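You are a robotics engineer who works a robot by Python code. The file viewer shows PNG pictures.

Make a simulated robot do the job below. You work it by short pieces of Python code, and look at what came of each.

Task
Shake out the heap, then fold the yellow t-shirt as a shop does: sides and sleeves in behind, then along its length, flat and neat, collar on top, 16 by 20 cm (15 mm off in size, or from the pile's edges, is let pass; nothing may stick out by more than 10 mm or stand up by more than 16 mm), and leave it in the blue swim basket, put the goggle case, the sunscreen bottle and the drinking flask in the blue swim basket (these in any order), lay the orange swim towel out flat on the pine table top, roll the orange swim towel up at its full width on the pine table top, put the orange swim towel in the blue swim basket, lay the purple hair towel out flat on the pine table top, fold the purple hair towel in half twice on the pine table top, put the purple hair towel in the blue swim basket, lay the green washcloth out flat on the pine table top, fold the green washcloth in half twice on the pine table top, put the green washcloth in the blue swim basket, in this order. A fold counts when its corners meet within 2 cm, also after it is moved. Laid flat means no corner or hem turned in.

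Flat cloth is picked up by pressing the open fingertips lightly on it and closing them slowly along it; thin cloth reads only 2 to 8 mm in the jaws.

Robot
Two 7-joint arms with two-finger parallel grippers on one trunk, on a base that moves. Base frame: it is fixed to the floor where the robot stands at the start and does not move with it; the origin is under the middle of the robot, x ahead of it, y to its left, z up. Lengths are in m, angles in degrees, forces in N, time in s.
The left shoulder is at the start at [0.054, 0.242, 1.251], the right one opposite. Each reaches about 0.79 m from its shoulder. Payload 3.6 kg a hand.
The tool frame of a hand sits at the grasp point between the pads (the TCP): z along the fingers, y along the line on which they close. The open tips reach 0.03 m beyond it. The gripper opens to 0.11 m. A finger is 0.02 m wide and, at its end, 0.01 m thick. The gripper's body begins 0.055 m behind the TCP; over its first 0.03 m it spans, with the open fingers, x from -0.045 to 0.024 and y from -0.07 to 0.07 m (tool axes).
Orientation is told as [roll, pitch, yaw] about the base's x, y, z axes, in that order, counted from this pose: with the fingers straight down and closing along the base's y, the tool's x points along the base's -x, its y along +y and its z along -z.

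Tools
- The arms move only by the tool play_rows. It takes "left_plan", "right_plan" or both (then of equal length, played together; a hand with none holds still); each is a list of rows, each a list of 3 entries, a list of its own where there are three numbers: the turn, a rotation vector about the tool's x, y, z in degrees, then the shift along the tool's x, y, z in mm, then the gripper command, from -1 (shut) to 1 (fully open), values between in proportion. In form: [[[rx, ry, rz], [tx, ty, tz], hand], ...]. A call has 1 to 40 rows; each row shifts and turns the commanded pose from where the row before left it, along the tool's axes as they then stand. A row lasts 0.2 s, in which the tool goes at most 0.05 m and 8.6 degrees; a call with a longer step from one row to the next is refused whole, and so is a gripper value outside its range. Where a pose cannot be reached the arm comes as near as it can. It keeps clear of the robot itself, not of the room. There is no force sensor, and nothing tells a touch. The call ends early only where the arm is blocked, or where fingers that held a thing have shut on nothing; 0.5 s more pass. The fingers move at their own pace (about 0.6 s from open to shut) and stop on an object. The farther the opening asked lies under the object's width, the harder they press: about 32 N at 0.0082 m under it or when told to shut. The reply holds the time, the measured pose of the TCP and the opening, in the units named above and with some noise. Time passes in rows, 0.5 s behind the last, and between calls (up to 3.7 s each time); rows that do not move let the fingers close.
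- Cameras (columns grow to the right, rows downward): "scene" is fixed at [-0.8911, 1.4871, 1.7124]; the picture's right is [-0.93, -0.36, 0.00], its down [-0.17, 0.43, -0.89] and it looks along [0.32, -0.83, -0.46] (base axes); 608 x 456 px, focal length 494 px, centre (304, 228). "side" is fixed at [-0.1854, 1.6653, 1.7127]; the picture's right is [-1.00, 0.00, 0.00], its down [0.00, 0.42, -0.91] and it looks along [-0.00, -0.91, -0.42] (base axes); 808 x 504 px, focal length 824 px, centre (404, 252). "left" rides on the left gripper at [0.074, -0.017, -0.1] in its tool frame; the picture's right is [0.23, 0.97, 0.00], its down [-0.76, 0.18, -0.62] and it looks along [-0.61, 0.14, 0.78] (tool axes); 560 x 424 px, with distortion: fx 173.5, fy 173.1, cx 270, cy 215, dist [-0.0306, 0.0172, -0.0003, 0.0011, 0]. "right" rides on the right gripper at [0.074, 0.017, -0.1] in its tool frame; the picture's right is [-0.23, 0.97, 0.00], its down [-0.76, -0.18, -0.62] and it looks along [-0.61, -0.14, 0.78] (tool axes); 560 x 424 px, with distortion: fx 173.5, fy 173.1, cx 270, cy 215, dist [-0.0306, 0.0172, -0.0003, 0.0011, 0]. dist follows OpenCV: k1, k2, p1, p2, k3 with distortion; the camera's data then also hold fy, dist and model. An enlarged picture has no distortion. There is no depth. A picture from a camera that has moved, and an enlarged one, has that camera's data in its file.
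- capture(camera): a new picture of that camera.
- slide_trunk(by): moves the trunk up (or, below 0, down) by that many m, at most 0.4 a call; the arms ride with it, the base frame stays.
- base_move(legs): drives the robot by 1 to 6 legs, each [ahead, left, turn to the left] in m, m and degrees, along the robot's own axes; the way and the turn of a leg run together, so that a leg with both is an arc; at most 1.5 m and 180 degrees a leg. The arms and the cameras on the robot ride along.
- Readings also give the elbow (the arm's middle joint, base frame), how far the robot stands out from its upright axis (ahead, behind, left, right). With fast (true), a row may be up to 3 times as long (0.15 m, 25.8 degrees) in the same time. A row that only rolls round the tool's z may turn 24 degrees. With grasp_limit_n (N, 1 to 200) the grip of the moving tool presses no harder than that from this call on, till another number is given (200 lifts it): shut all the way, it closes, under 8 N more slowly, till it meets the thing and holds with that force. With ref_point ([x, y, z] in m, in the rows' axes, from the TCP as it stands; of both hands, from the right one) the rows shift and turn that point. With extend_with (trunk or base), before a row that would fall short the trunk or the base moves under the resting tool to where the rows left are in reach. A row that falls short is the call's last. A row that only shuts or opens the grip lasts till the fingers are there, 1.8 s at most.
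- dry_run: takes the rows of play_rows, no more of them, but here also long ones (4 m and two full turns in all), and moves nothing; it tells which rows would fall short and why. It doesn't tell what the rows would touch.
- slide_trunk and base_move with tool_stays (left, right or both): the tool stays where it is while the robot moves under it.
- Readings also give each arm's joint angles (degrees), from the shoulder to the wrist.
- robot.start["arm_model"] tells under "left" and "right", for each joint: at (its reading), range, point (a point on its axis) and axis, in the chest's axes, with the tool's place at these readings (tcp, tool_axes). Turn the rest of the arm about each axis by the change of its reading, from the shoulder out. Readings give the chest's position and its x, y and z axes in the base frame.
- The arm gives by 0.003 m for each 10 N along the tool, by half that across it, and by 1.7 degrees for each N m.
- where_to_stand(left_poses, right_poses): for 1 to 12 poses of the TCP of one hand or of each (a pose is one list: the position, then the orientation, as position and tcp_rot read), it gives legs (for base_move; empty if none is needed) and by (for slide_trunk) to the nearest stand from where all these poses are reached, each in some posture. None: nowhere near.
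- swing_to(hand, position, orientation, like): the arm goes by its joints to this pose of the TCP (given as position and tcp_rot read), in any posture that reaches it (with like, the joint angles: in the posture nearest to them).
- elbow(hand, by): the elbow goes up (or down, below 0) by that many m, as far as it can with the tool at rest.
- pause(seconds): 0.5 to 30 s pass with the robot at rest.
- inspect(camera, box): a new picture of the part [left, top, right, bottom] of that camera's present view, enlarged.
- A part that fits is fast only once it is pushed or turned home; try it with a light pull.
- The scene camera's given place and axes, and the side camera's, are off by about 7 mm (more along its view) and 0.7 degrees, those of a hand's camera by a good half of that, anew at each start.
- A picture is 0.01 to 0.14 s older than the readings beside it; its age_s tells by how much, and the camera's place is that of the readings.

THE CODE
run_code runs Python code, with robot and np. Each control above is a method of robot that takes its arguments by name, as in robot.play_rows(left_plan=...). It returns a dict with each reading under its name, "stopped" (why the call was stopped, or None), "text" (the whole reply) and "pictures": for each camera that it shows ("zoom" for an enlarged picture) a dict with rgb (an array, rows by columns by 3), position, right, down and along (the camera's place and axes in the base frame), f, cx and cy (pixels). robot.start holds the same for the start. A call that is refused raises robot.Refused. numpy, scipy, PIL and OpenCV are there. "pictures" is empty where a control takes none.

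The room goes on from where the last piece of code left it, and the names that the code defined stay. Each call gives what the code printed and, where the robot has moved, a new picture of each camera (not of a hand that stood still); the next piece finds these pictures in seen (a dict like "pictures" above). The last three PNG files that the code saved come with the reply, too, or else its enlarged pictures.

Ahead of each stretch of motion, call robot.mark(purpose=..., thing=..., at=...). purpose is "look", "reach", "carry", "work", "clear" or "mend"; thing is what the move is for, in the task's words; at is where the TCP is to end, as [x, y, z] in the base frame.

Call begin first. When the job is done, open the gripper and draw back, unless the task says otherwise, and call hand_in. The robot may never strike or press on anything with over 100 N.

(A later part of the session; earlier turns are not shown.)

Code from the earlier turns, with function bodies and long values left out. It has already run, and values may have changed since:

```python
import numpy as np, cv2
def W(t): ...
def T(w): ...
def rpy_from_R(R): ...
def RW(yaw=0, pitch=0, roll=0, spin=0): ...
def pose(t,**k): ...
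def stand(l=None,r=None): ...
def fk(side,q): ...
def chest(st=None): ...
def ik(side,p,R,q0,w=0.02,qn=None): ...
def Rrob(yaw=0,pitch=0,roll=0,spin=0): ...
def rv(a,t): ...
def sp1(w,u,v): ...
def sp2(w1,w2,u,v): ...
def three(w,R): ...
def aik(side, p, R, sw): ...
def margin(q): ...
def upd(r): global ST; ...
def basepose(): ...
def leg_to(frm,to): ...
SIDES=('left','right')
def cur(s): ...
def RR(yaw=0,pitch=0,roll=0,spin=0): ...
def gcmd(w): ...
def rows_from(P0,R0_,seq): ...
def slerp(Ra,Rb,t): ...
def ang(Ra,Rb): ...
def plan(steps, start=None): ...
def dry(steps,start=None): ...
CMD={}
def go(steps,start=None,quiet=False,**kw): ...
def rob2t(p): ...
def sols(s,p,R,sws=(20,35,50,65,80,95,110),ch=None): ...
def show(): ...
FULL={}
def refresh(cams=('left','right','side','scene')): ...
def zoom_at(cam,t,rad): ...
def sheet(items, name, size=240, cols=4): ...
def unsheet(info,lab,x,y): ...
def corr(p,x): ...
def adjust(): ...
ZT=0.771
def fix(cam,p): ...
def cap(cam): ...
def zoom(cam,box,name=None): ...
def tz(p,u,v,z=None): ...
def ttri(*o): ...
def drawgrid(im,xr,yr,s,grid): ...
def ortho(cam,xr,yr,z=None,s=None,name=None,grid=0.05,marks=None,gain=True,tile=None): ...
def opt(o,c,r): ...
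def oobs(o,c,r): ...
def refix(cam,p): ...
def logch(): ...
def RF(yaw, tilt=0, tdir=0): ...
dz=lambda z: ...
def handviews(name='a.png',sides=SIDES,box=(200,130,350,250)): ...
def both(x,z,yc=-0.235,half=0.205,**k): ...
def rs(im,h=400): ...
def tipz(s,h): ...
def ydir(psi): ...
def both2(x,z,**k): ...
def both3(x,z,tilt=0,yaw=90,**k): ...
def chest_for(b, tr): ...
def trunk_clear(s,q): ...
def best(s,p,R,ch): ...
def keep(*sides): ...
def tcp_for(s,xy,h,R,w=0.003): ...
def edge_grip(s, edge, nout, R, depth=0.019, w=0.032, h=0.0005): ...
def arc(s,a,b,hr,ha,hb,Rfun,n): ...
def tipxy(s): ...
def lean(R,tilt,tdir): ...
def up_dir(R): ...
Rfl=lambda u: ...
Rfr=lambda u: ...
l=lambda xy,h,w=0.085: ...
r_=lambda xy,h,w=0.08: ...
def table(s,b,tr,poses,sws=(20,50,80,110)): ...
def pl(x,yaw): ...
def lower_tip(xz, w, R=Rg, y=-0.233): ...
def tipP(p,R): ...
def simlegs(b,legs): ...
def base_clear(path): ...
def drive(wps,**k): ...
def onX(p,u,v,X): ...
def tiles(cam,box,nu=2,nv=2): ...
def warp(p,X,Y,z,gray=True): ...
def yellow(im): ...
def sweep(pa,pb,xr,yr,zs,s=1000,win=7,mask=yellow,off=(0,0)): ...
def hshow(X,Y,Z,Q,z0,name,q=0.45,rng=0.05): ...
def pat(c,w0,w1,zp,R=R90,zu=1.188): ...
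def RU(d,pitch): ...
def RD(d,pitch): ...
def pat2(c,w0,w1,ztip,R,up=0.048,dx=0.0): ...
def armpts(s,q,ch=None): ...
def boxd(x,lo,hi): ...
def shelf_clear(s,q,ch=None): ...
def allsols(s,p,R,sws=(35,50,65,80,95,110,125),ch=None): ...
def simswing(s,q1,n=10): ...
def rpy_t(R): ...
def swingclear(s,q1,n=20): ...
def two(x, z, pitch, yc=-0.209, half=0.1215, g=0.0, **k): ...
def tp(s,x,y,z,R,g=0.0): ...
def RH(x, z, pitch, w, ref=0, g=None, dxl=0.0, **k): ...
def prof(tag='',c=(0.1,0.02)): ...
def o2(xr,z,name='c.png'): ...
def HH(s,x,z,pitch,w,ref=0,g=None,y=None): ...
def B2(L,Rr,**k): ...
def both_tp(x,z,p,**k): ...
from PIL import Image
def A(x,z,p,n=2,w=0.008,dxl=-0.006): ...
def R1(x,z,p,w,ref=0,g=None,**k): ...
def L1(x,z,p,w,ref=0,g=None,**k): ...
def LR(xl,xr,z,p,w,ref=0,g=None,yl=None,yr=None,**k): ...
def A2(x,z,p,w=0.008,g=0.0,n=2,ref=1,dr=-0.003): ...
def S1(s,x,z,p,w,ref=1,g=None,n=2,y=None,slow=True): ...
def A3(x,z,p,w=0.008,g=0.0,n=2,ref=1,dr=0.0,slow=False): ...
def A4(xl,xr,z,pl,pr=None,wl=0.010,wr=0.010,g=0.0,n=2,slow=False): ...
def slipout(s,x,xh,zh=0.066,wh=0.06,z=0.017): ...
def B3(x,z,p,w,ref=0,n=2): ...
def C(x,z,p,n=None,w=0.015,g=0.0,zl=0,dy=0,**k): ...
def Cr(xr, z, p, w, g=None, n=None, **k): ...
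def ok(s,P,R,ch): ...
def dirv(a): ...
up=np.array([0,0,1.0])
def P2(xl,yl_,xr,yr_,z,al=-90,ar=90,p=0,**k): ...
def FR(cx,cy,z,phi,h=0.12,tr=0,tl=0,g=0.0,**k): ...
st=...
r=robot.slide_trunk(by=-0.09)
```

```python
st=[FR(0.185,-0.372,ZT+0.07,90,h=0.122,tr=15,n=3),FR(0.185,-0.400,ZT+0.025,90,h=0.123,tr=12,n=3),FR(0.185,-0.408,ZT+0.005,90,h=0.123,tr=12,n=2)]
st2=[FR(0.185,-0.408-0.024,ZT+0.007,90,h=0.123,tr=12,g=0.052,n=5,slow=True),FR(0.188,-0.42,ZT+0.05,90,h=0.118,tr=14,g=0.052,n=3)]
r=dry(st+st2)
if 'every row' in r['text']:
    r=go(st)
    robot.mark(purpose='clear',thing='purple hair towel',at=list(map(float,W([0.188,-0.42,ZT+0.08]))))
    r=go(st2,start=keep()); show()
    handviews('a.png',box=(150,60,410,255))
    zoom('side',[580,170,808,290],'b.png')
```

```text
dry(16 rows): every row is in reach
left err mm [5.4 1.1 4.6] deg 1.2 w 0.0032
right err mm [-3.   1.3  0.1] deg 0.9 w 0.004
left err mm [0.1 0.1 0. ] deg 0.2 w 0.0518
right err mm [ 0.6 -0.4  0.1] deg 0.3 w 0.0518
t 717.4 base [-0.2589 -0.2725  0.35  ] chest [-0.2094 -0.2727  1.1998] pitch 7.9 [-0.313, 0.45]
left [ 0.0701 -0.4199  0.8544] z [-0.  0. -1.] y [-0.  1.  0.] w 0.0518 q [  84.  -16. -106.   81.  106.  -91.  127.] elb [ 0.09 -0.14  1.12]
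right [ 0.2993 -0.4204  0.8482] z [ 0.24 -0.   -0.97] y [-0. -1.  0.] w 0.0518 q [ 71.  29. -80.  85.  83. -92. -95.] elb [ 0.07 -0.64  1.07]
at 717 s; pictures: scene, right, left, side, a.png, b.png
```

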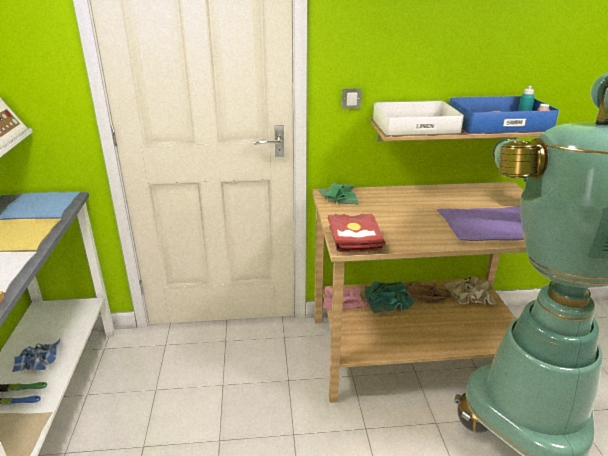

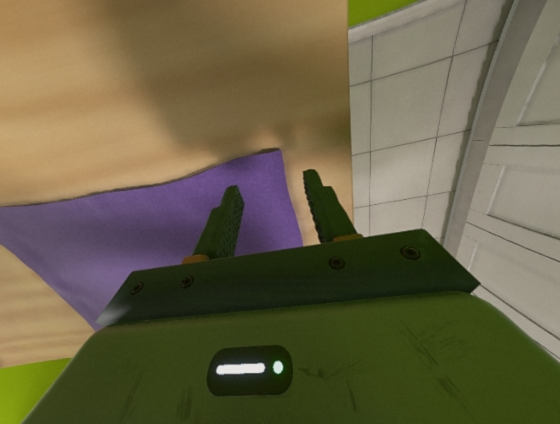

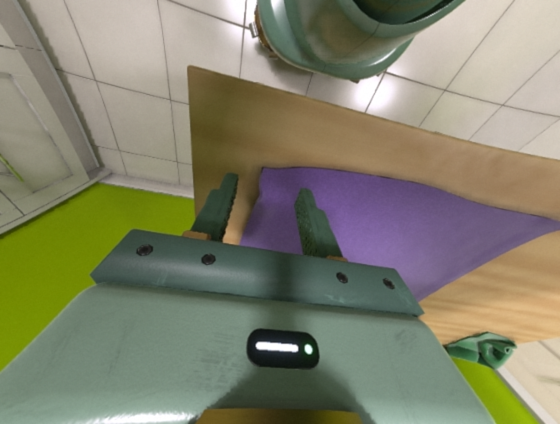

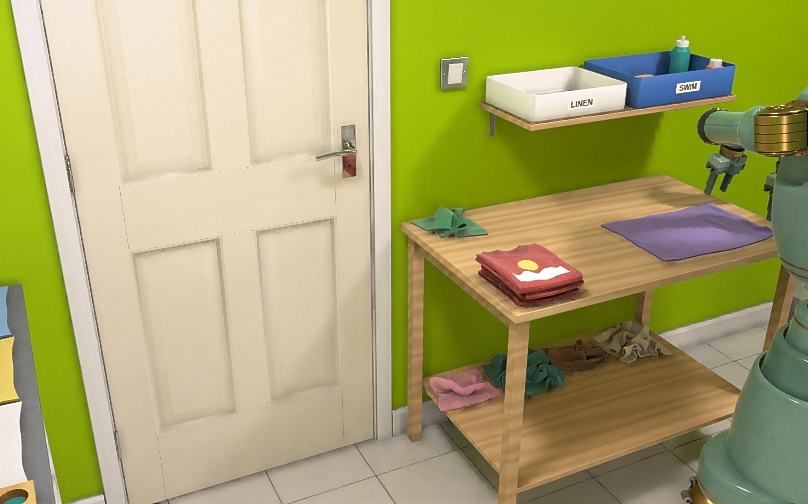

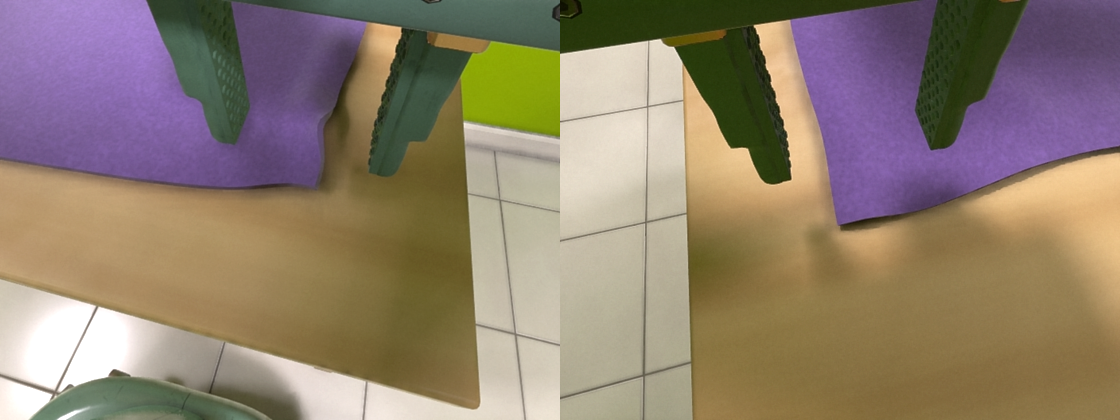

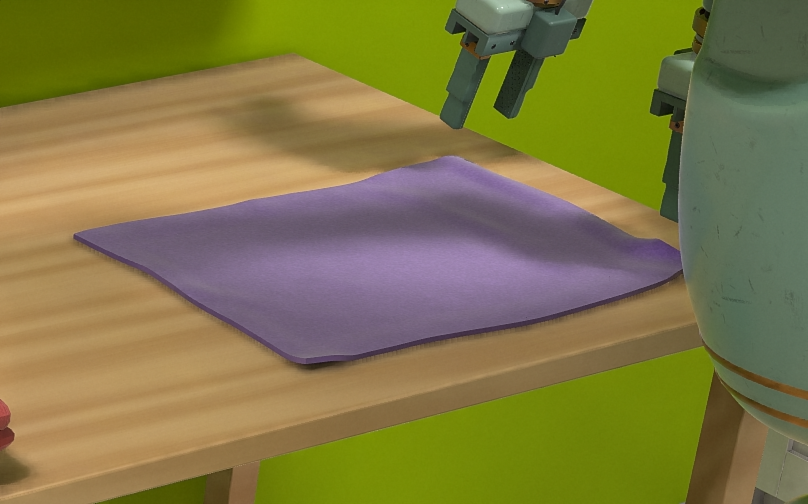

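```python
refresh()
ortho('left',(0.0,0.16),(-0.48,-0.32),z=ZT+0.004,name='a.png',grid=0.01)
ortho('right',(0.24,0.40),(-0.48,-0.32),z=ZT+0.004,name='b.png',grid=0.01)
ortho('side',(0.0,0.40),(-0.48,0.04),z=ZT+0.004,name='c.png',grid=0.05)
```

```text
a.png left scale 5000 cam at [-0.006 -0.436  0.95 ]
b.png right scale 4900 cam at [ 0.346 -0.435  0.96 ]
c.png side scale 1900 cam at [-1.401  1.478  1.715]
at 717 s; pictures: a.png, b.png, c.png
```

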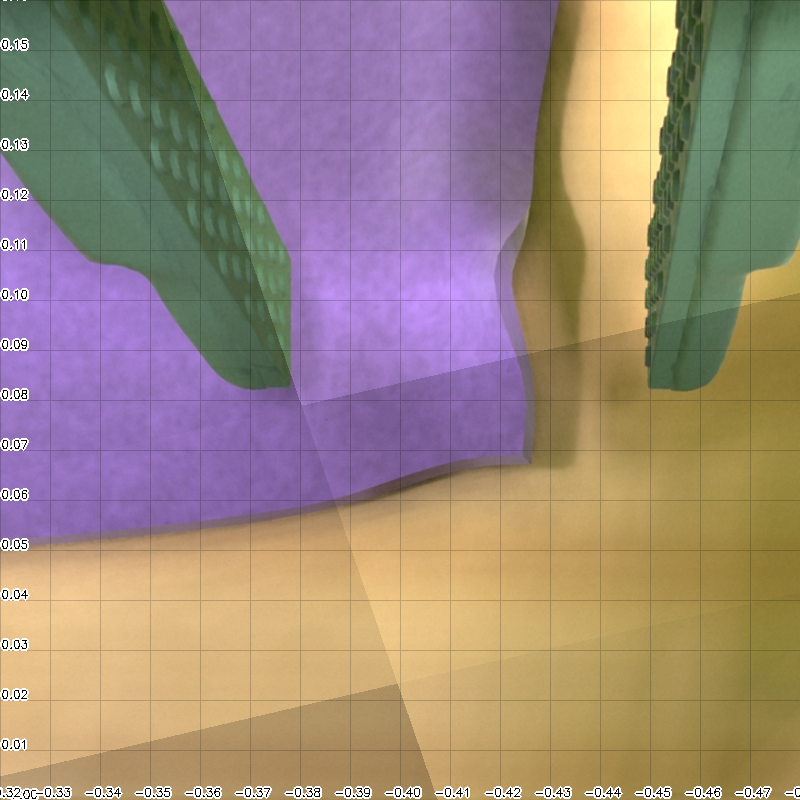

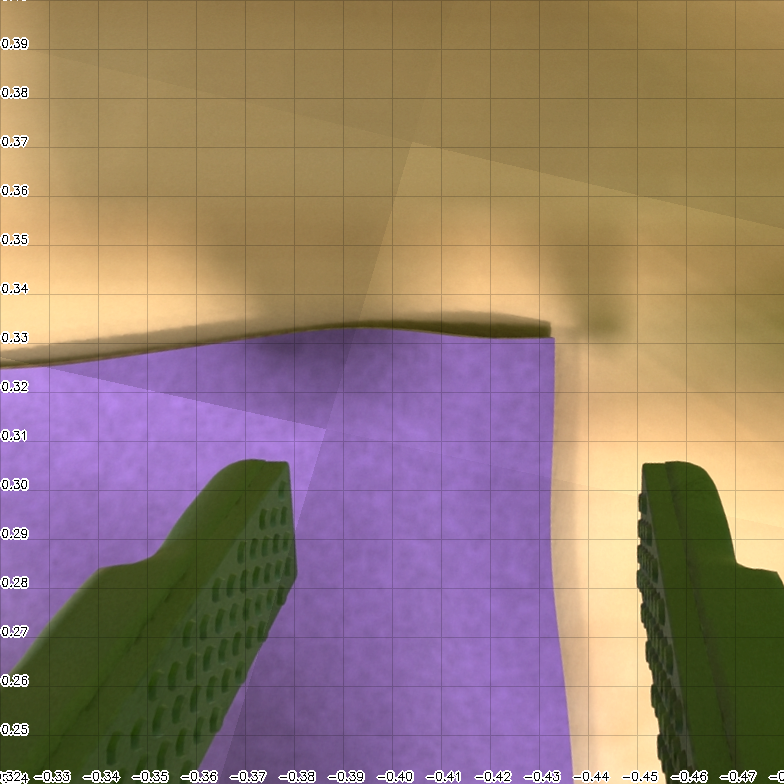

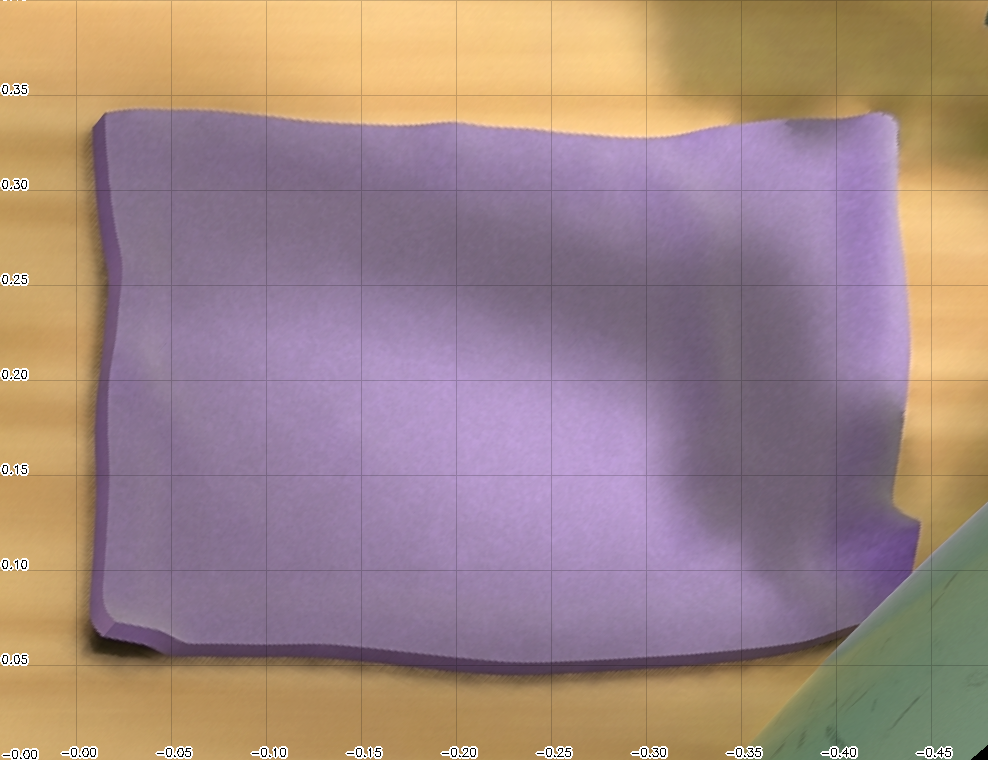

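```python
robot.mark(purpose='work',thing='purple hair towel',at=list(map(float,W([0.066,-0.405,ZT+0.032]))))
R0=RF(0)
st=[dict(left=tp('left',0.078,-0.402,ZT+0.018,R0,0.012),n=2),dict(left=tp('left',0.078,-0.402,ZT+0.002,R0,0.012),n=2),
    dict(left=tp('left',0.065,-0.406,ZT+0.002,R0,0.012),n=3),dict(left=tp('left',0.066,-0.408,ZT+0.02,R0,0.012),n=2),dict(left=tp('left',0.072,-0.418,ZT+0.045,R0,0.05),n=2)]
r=dry(st)
if 'every row' in r['text']:
    r=go(st); refresh()
    ortho('left',(0.0,0.16),(-0.48,-0.32),z=ZT+0.004,name='a.png',grid=0.01)
    ortho('side',(0.0,0.40),(-0.48,0.04),z=ZT+0.004,name='c.png',grid=0.05)
```

```text
dry(11 rows): every row is in reach
left err mm [ 0.2 -0.6  0.1] deg 0.2 w 0.05
a.png left scale 5000 cam at [-0.004 -0.433  0.945]
c.png side scale 1900 cam at [-1.401  1.478  1.715]
at 720 s; pictures: scene, left, side, a.png, c.png
```

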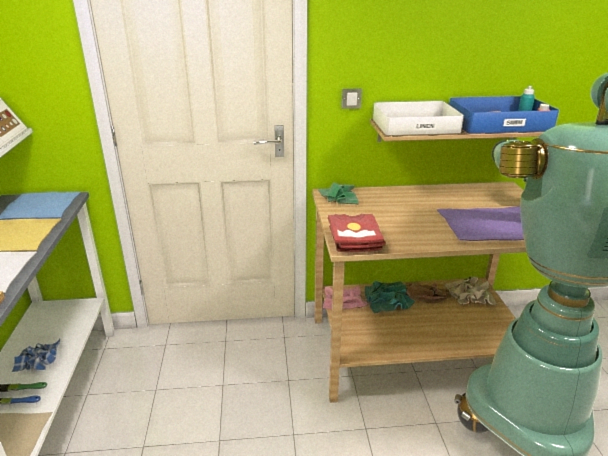

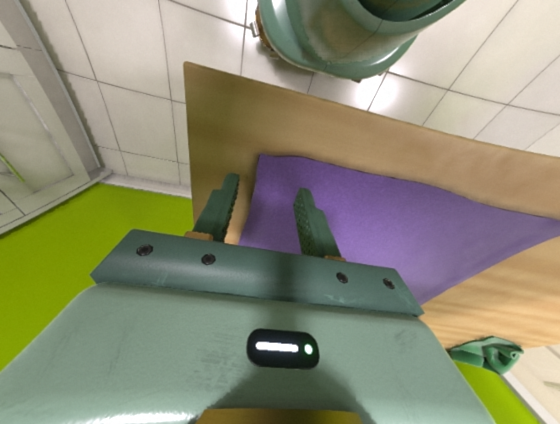

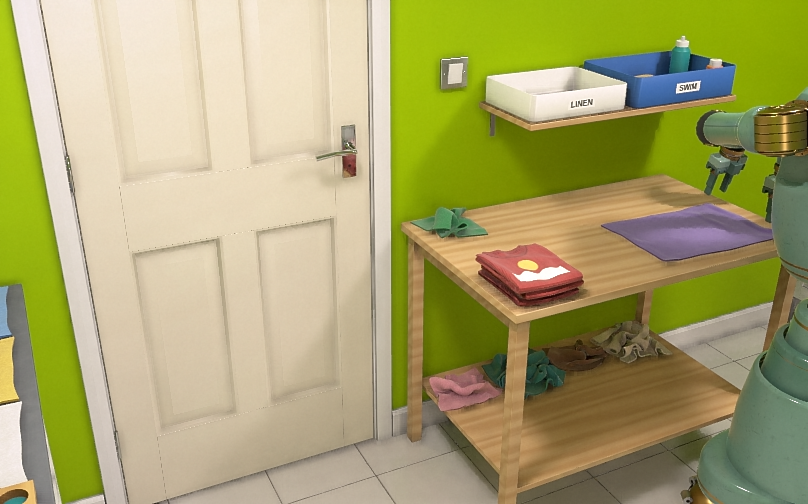

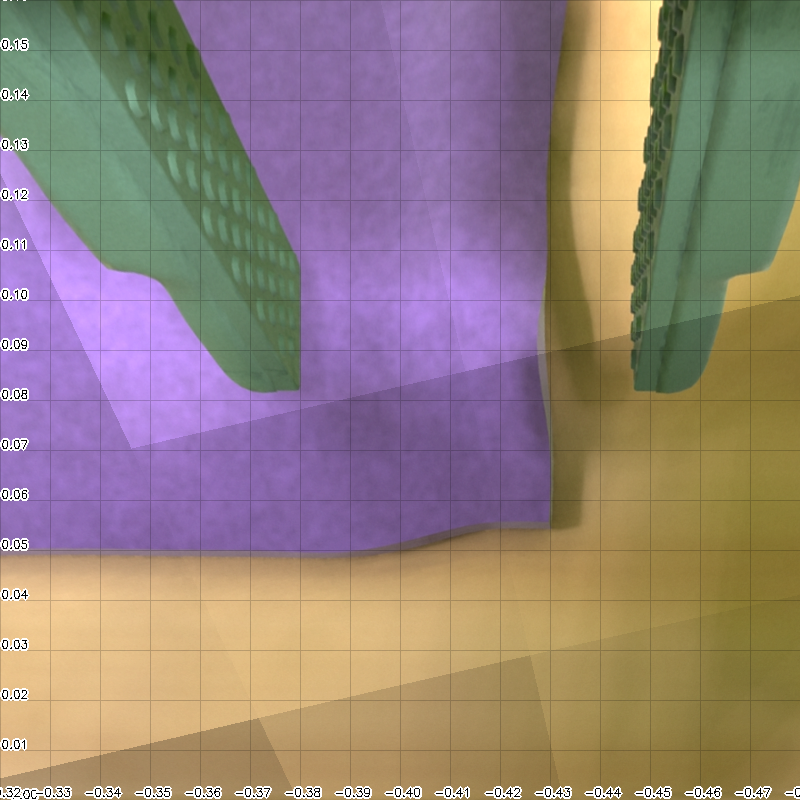

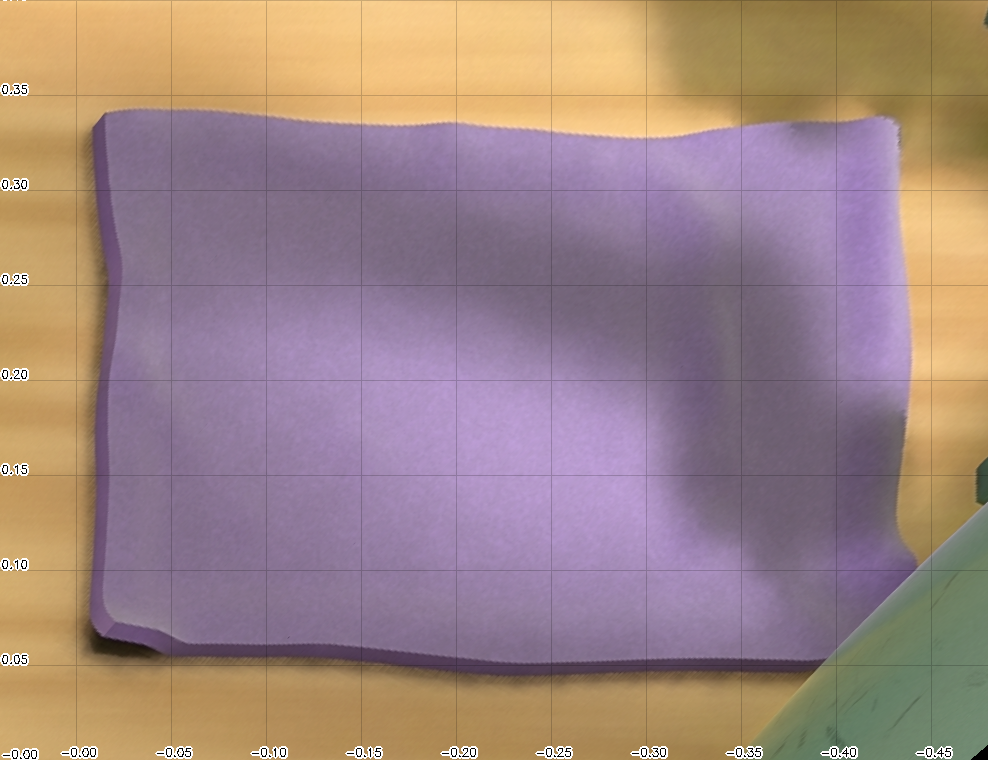

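```python
RN,RFar=RF(0),RF(180)
for tr in (1.13,1.16,1.20):
    out=[]
    for yb,y,z in ((-0.2725,-0.416,0.0),(-0.2725,-0.335,0.095),(-0.05,-0.047,0.008),(-0.05,-0.02,0.05)):
        ch=chest_for((-0.259,yb,0),tr)
        a=ok('left',*tp('left',0.075,y,ZT+z,RN)[:2],ch); b_=ok('right',*tp('right',0.308,y,ZT+z,RFar)[:2],ch)
        out.append((None if a is None else (a[1],round(float(a[2]),2)),None if b_ is None else b_[1]))
    print(tr,out)
```

```text
1.13 [((10, 0.07), 49), ((24, 0.06), 38), ((27, 0.07), 25), ((20, 0.06), 21)]
1.16 [((10, 0.06), 46), ((25, 0.07), 37), ((31, 0.08), 22), ((24, 0.08), 18)]
1.2 [((10, 0.06), 41), ((25, 0.09), 34), ((37, 0.09), 15), ((29, 0.08), 12)]
at 720 s; pictures: none, as the robot has not moved
```

```python
robot.mark(purpose='reach',thing='purple hair towel',at=list(map(float,W([0.19,-0.40,ZT+0.03]))))
oL,sL=edge_grip('left',np.array([0.076,-0.430]),np.array([0,-1.0]),RN,depth=0.039,w=0.05,h=0.0006)
oR,sR=edge_grip('right',np.array([0.308,-0.4322]),np.array([0,-1.0]),RFar,depth=0.039,w=0.05,h=0.0006)
print(oL,sL,oR,sR)
ey=np.array([0,1.0,0])
st=[dict(left=(oL+0.02*up,RN,0.05),right=(oR+0.02*up,RFar,0.05),n=3),dict(left=(oL,RN,0.05),right=(oR,RFar,0.05),n=3),
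    dict(left=(sL,RN,0.0),right=(sR,RFar,0.0),n=8,slow=True),dict(left=(sL,RN,0.0),right=(sR,RFar,0.0),n=1)]
r=dry(st)
if 'every row' in r['text']:
    r=go(st)
    handviews('a.png',box=(210,120,330,210))
    robot.mark(purpose='work',thing='purple hair towel',at=list(map(float,W([0.19,-0.047,ZT+0.04]))))
    def F1(y,z,xl=0.076,xr=0.308,g=0.0,tl=0,yr_=None,**k):
        return dict(left=tp('left',xl,y,ZT+z,RF(0,abs(tl),90 if tl>0 else -90),g),right=tp('right',xr,y if yr_ is None else yr_,ZT+z,RF(180,abs(tl),90 if tl>0 else -90),g),**k)
    r=go([F1(-0.385,0.035,n=3),F1(-0.36,0.075,n=2),F1(-0.325,0.098,n=2)],start=keep())
    handviews('b.png',box=(210,120,330,210))
```

```text
[ 0.076 -0.416  0.805] [ 0.076  -0.3925  0.805 ] [ 0.308  -0.4182  0.7996] [ 0.308  -0.3947  0.7996]
dry(15 rows): every row is in reach
left err mm [-0.2 -1.3  1.3] deg 0.3 w 0.0065
right err mm [-0.5  0.3  2.3] deg 0.3 w 0.0079
left err mm [-0.3  0.3 -0.4] deg 0.3 w 0.0025
right err mm [-0.6  0.4  0.7] deg 0.2 w 0.0061
at 725 s; pictures: scene, right, left, side, a.png, b.png
```

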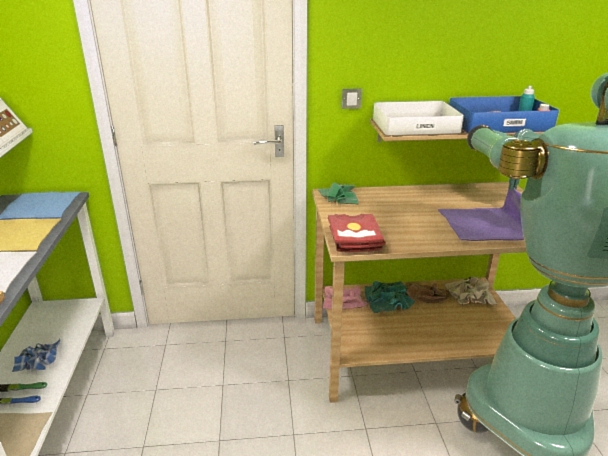

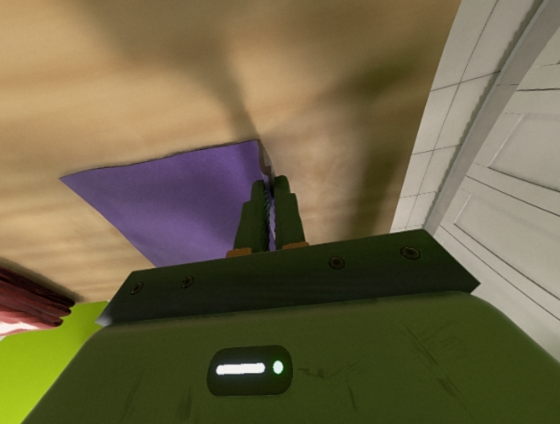

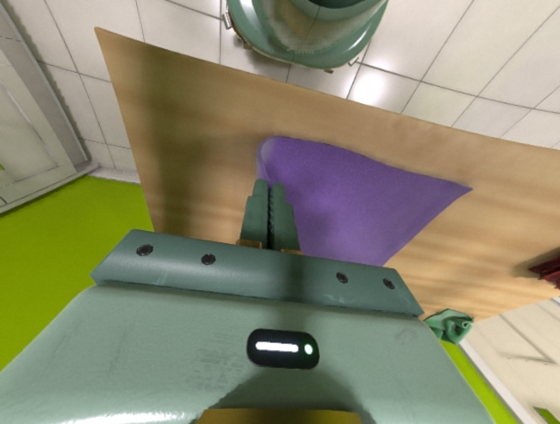

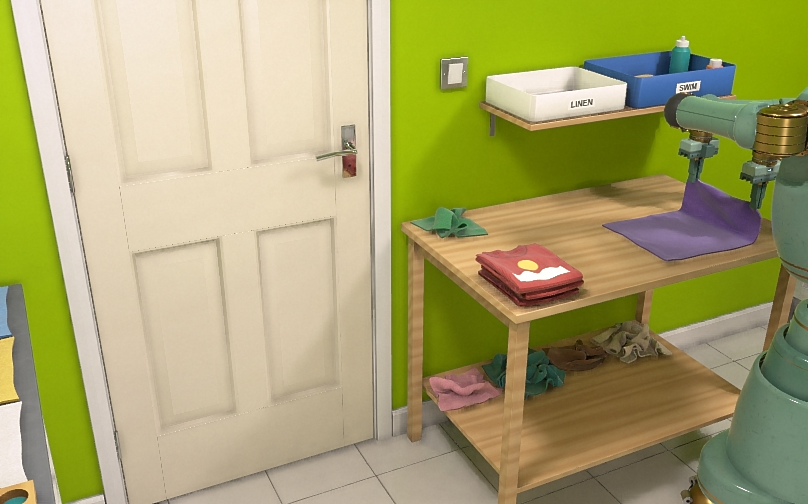

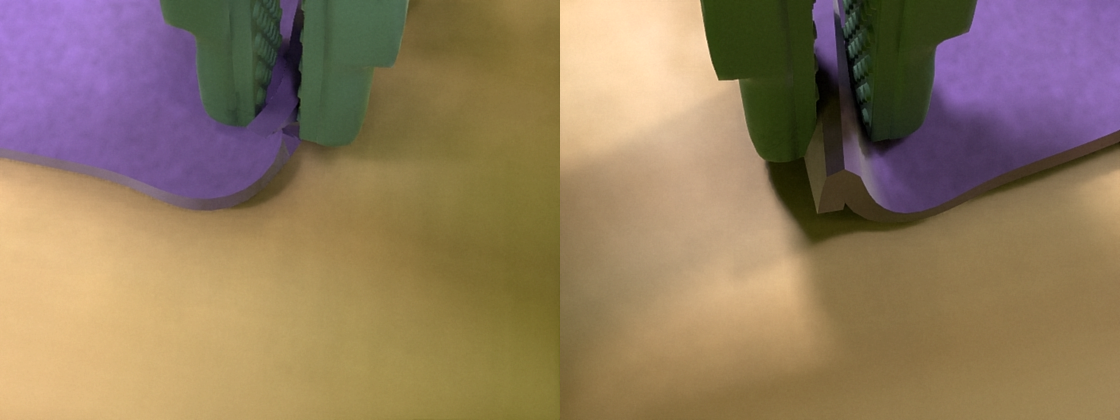

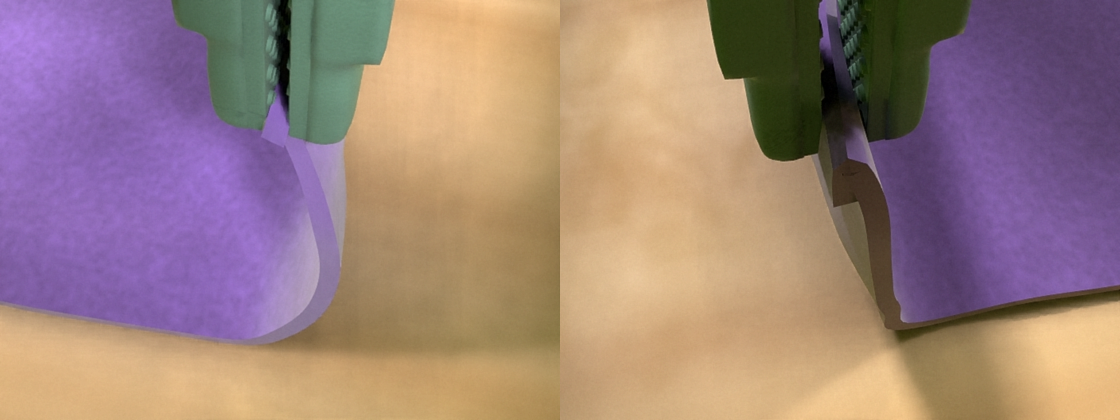

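```python
a=robot.inspect(camera='left',box=[245,160,295,205])['pictures']['zoom']['rgb']
b=robot.inspect(camera='side',box=[675,165,785,255])['pictures']['zoom']['rgb']
Image.fromarray(a).save('a.png');Image.fromarray(b).save('b.png')
ortho('side',(0.0,0.40),(-0.48,0.04),z=ZT+0.004,name='c.png',grid=0.05)
```

```text
c.png side scale 1900 cam at [-1.401  1.478  1.715]
at 725 s; pictures: a.png, b.png, c.png
```

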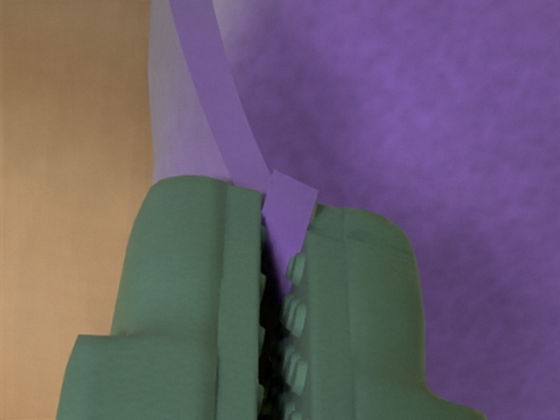

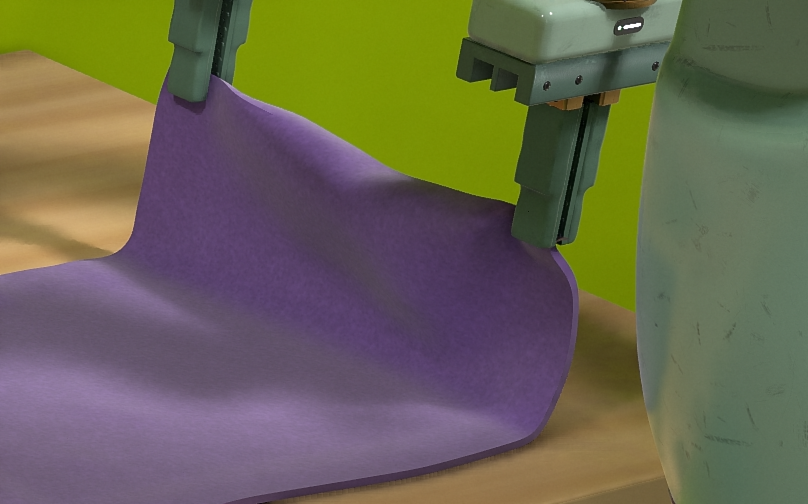

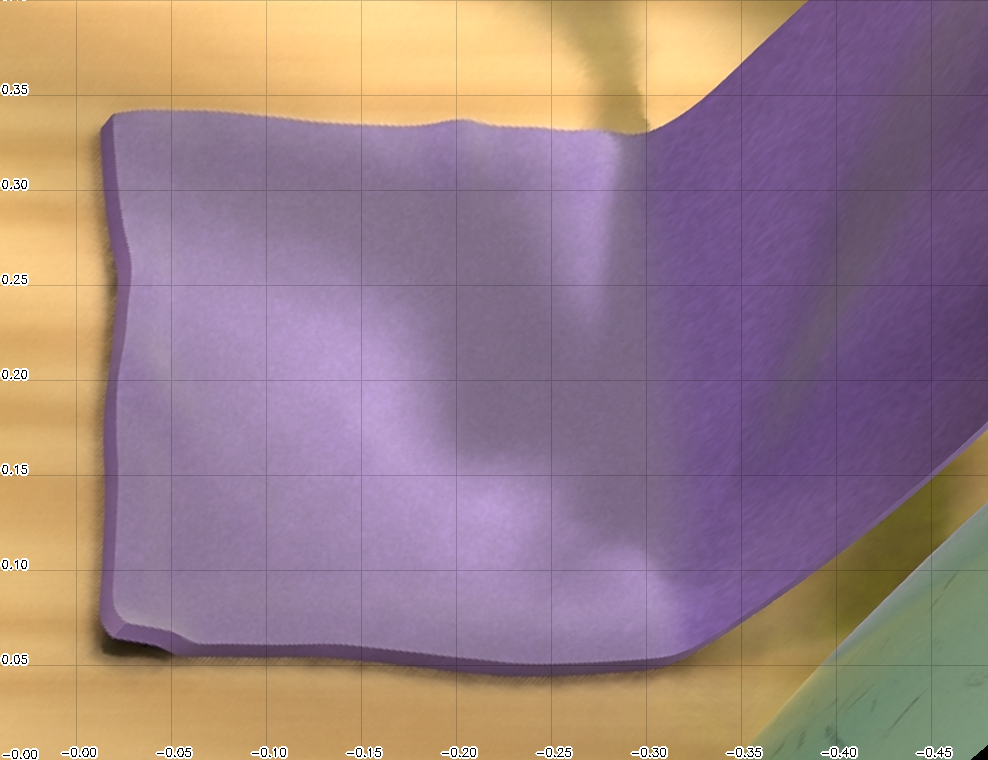

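```python
r=go([F1(-0.315,0.088,xl=0.072,yr_=-0.342,n=2)],start=keep())
drive([[-0.259,-0.043,0]])
for s in ('left','right'): CMD[s]=cur(s)
refresh()
ortho('left',(0.0,0.16),(-0.26,0.03),z=ZT+0.004,name='a.png',grid=0.01)
ortho('right',(0.24,0.40),(-0.26,0.03),z=ZT+0.004,name='b.png',grid=0.01)
```

```text
left err mm [-0.  -0.6 -0.1] deg 0.4 w 0.0025
right err mm [-1.1 -0.1  0.4] deg 0.3 w 0.0061
clearance 0.034
t 728.0 base [-0.2582 -0.0429 -0.05  ] chest [-0.2088 -0.0404  1.1995] pitch 7.9 [-0.313, 0.45]
left [ 0.0726 -0.0856  0.8922] z [ 0.  0. -1.] y [0.01 1.   0.  ] w 0.0025 q [  93.    3. -107.  107.  106.  -90.  132.] elb [0.12 0.19 1.16]
right [ 0.3069 -0.1136  0.8872] z [ 0. -0. -1.] y [-0. -1.  0.] w 0.0061 q [  79.   12.  -80.   65.  104. -106.  -95.] elb [ 0.11 -0.32  1.1 ]
a.png left scale 3400 cam at [-0.004 -0.101  0.987]
b.png right scale 3400 cam at [ 0.378 -0.129  0.985]
at 728 s; pictures: scene, right, left, side, a.png, b.png
```

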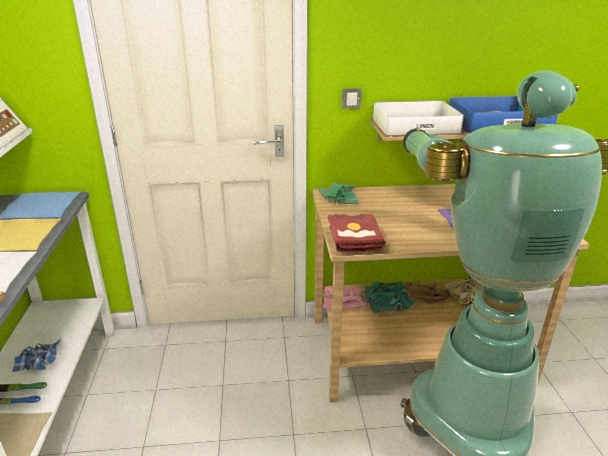

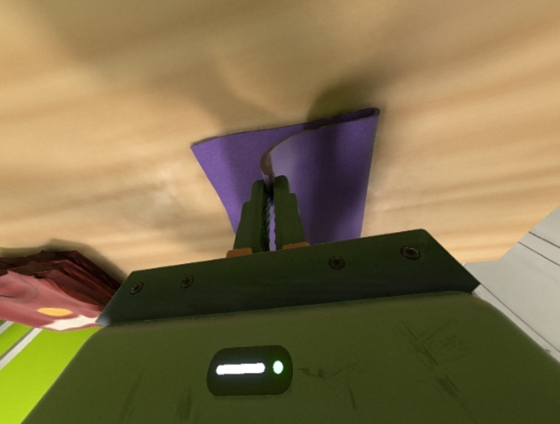

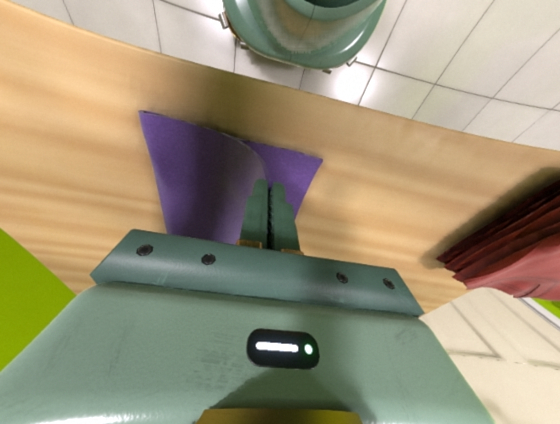

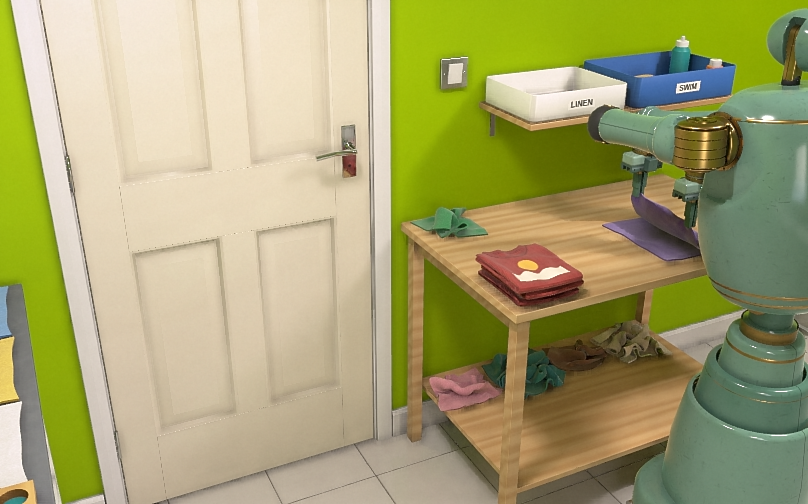

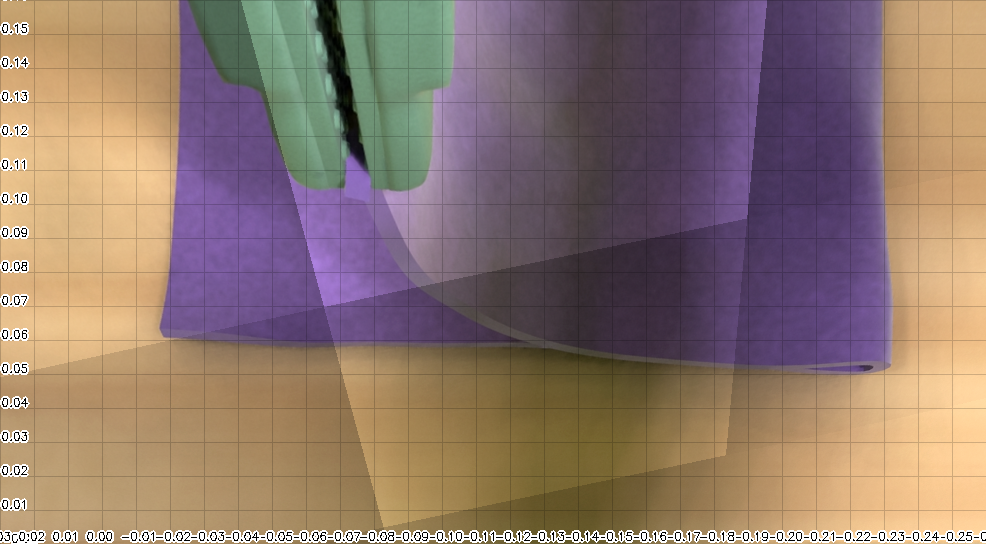

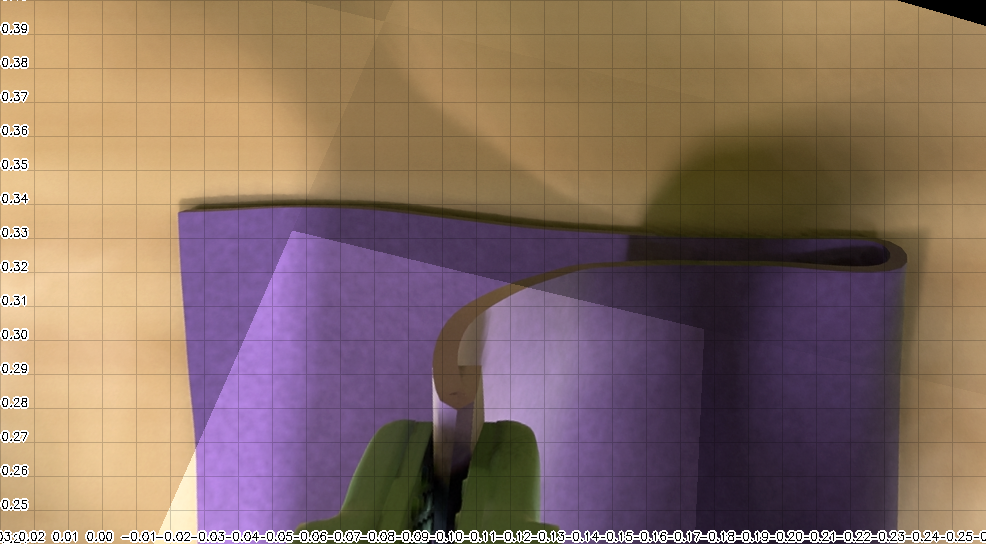

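```python
show()
```

```text
t 728.0 base [-0.2582 -0.0429 -0.05  ] chest [-0.2088 -0.0404  1.1995] pitch 7.9 [-0.313, 0.45]
left [ 0.0726 -0.0856  0.8922] z [ 0.  0. -1.] y [0.01 1.   0.  ] w 0.0025 q [  93.    3. -107.  107.  106.  -90.  132.] elb [0.12 0.19 1.16]
right [ 0.3069 -0.1136  0.8872] z [ 0. -0. -1.] y [-0. -1.  0.] w 0.0061 q [  79.   12.  -80.   65.  104. -106.  -95.] elb [ 0.11 -0.32  1.1 ]
at 728 s; pictures: none, as the robot has not moved
```

```python
refresh()
Image.fromarray(FULL['side']['rgb']).save('a.png')
handviews('b.png',box=(130,80,420,330))
d=ortho('side',(0.0,0.42),(-0.35,0.10),name='c.png')
```

```text
c.png side scale 1900 cam at [-1.401  1.478  1.715]
at 728 s; pictures: a.png, b.png, c.png
```

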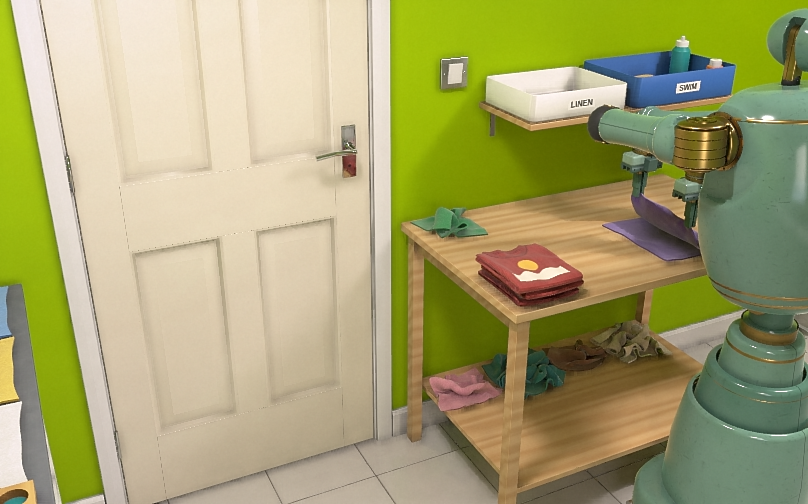

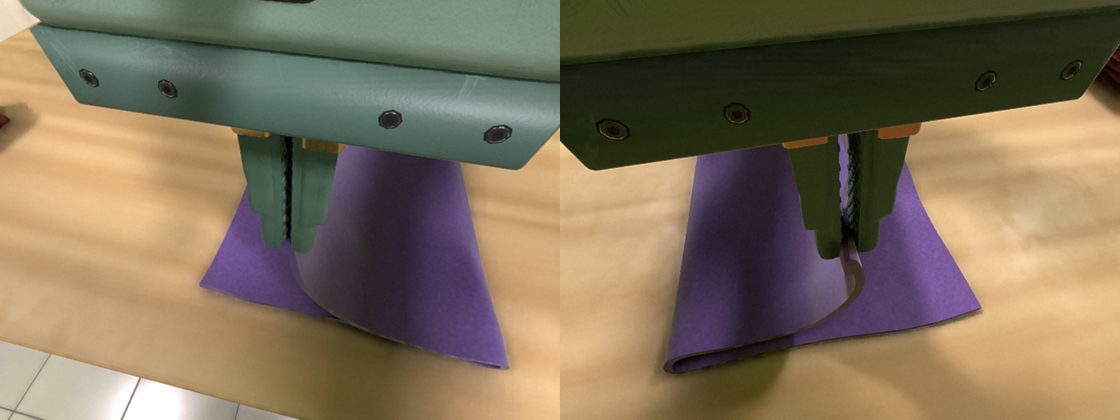

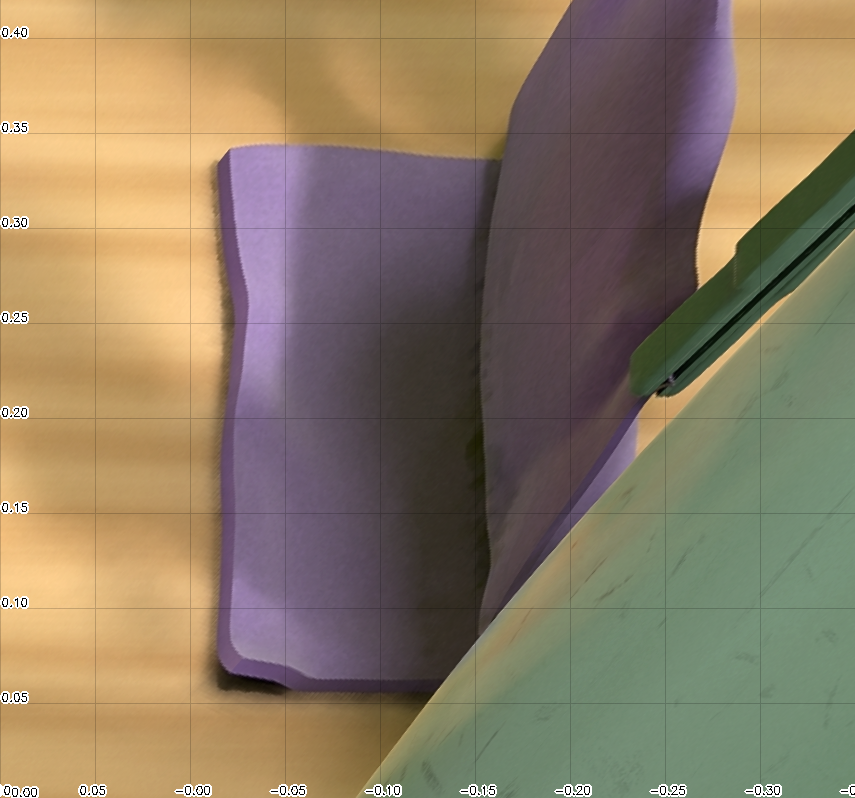

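```python
for s in SIDES: CMD[s]=cur(s)
robot.mark(purpose='work',thing='purple hair towel',at=list(W([0.068,-0.028,ZT+0.045])))
st=[F1(-0.056,0.060,xl=0.070,xr=0.3075,yr_=-0.087,n=3),F1(-0.038,0.034,xl=0.069,xr=0.308,yr_=-0.071,n=3),F1(-0.030,0.016,xl=0.0685,xr=0.308,yr_=-0.064,n=3)]
r=go(st)
refresh()
handviews('b.png',box=(130,80,420,330))
o1=ortho('left',(0.02,0.20),(-0.28,0.04),z=ZT+0.005,name='a.png')
o1=ortho('right',(0.20,0.38),(-0.28,0.04),z=ZT+0.005,name='c.png')
```

```text
left err mm [ 0.2 -0.8 -0.5] deg 0.4 w 0.0025
right err mm [-0.9 -0.6 -0.2] deg 0.2 w 0.0061
a.png left scale 3100 cam at [-0.008 -0.046  0.915]
c.png right scale 3100 cam at [ 0.378 -0.08   0.912]
at 731 s; pictures: scene, right, left, side, b.png, a.png, c.png
```

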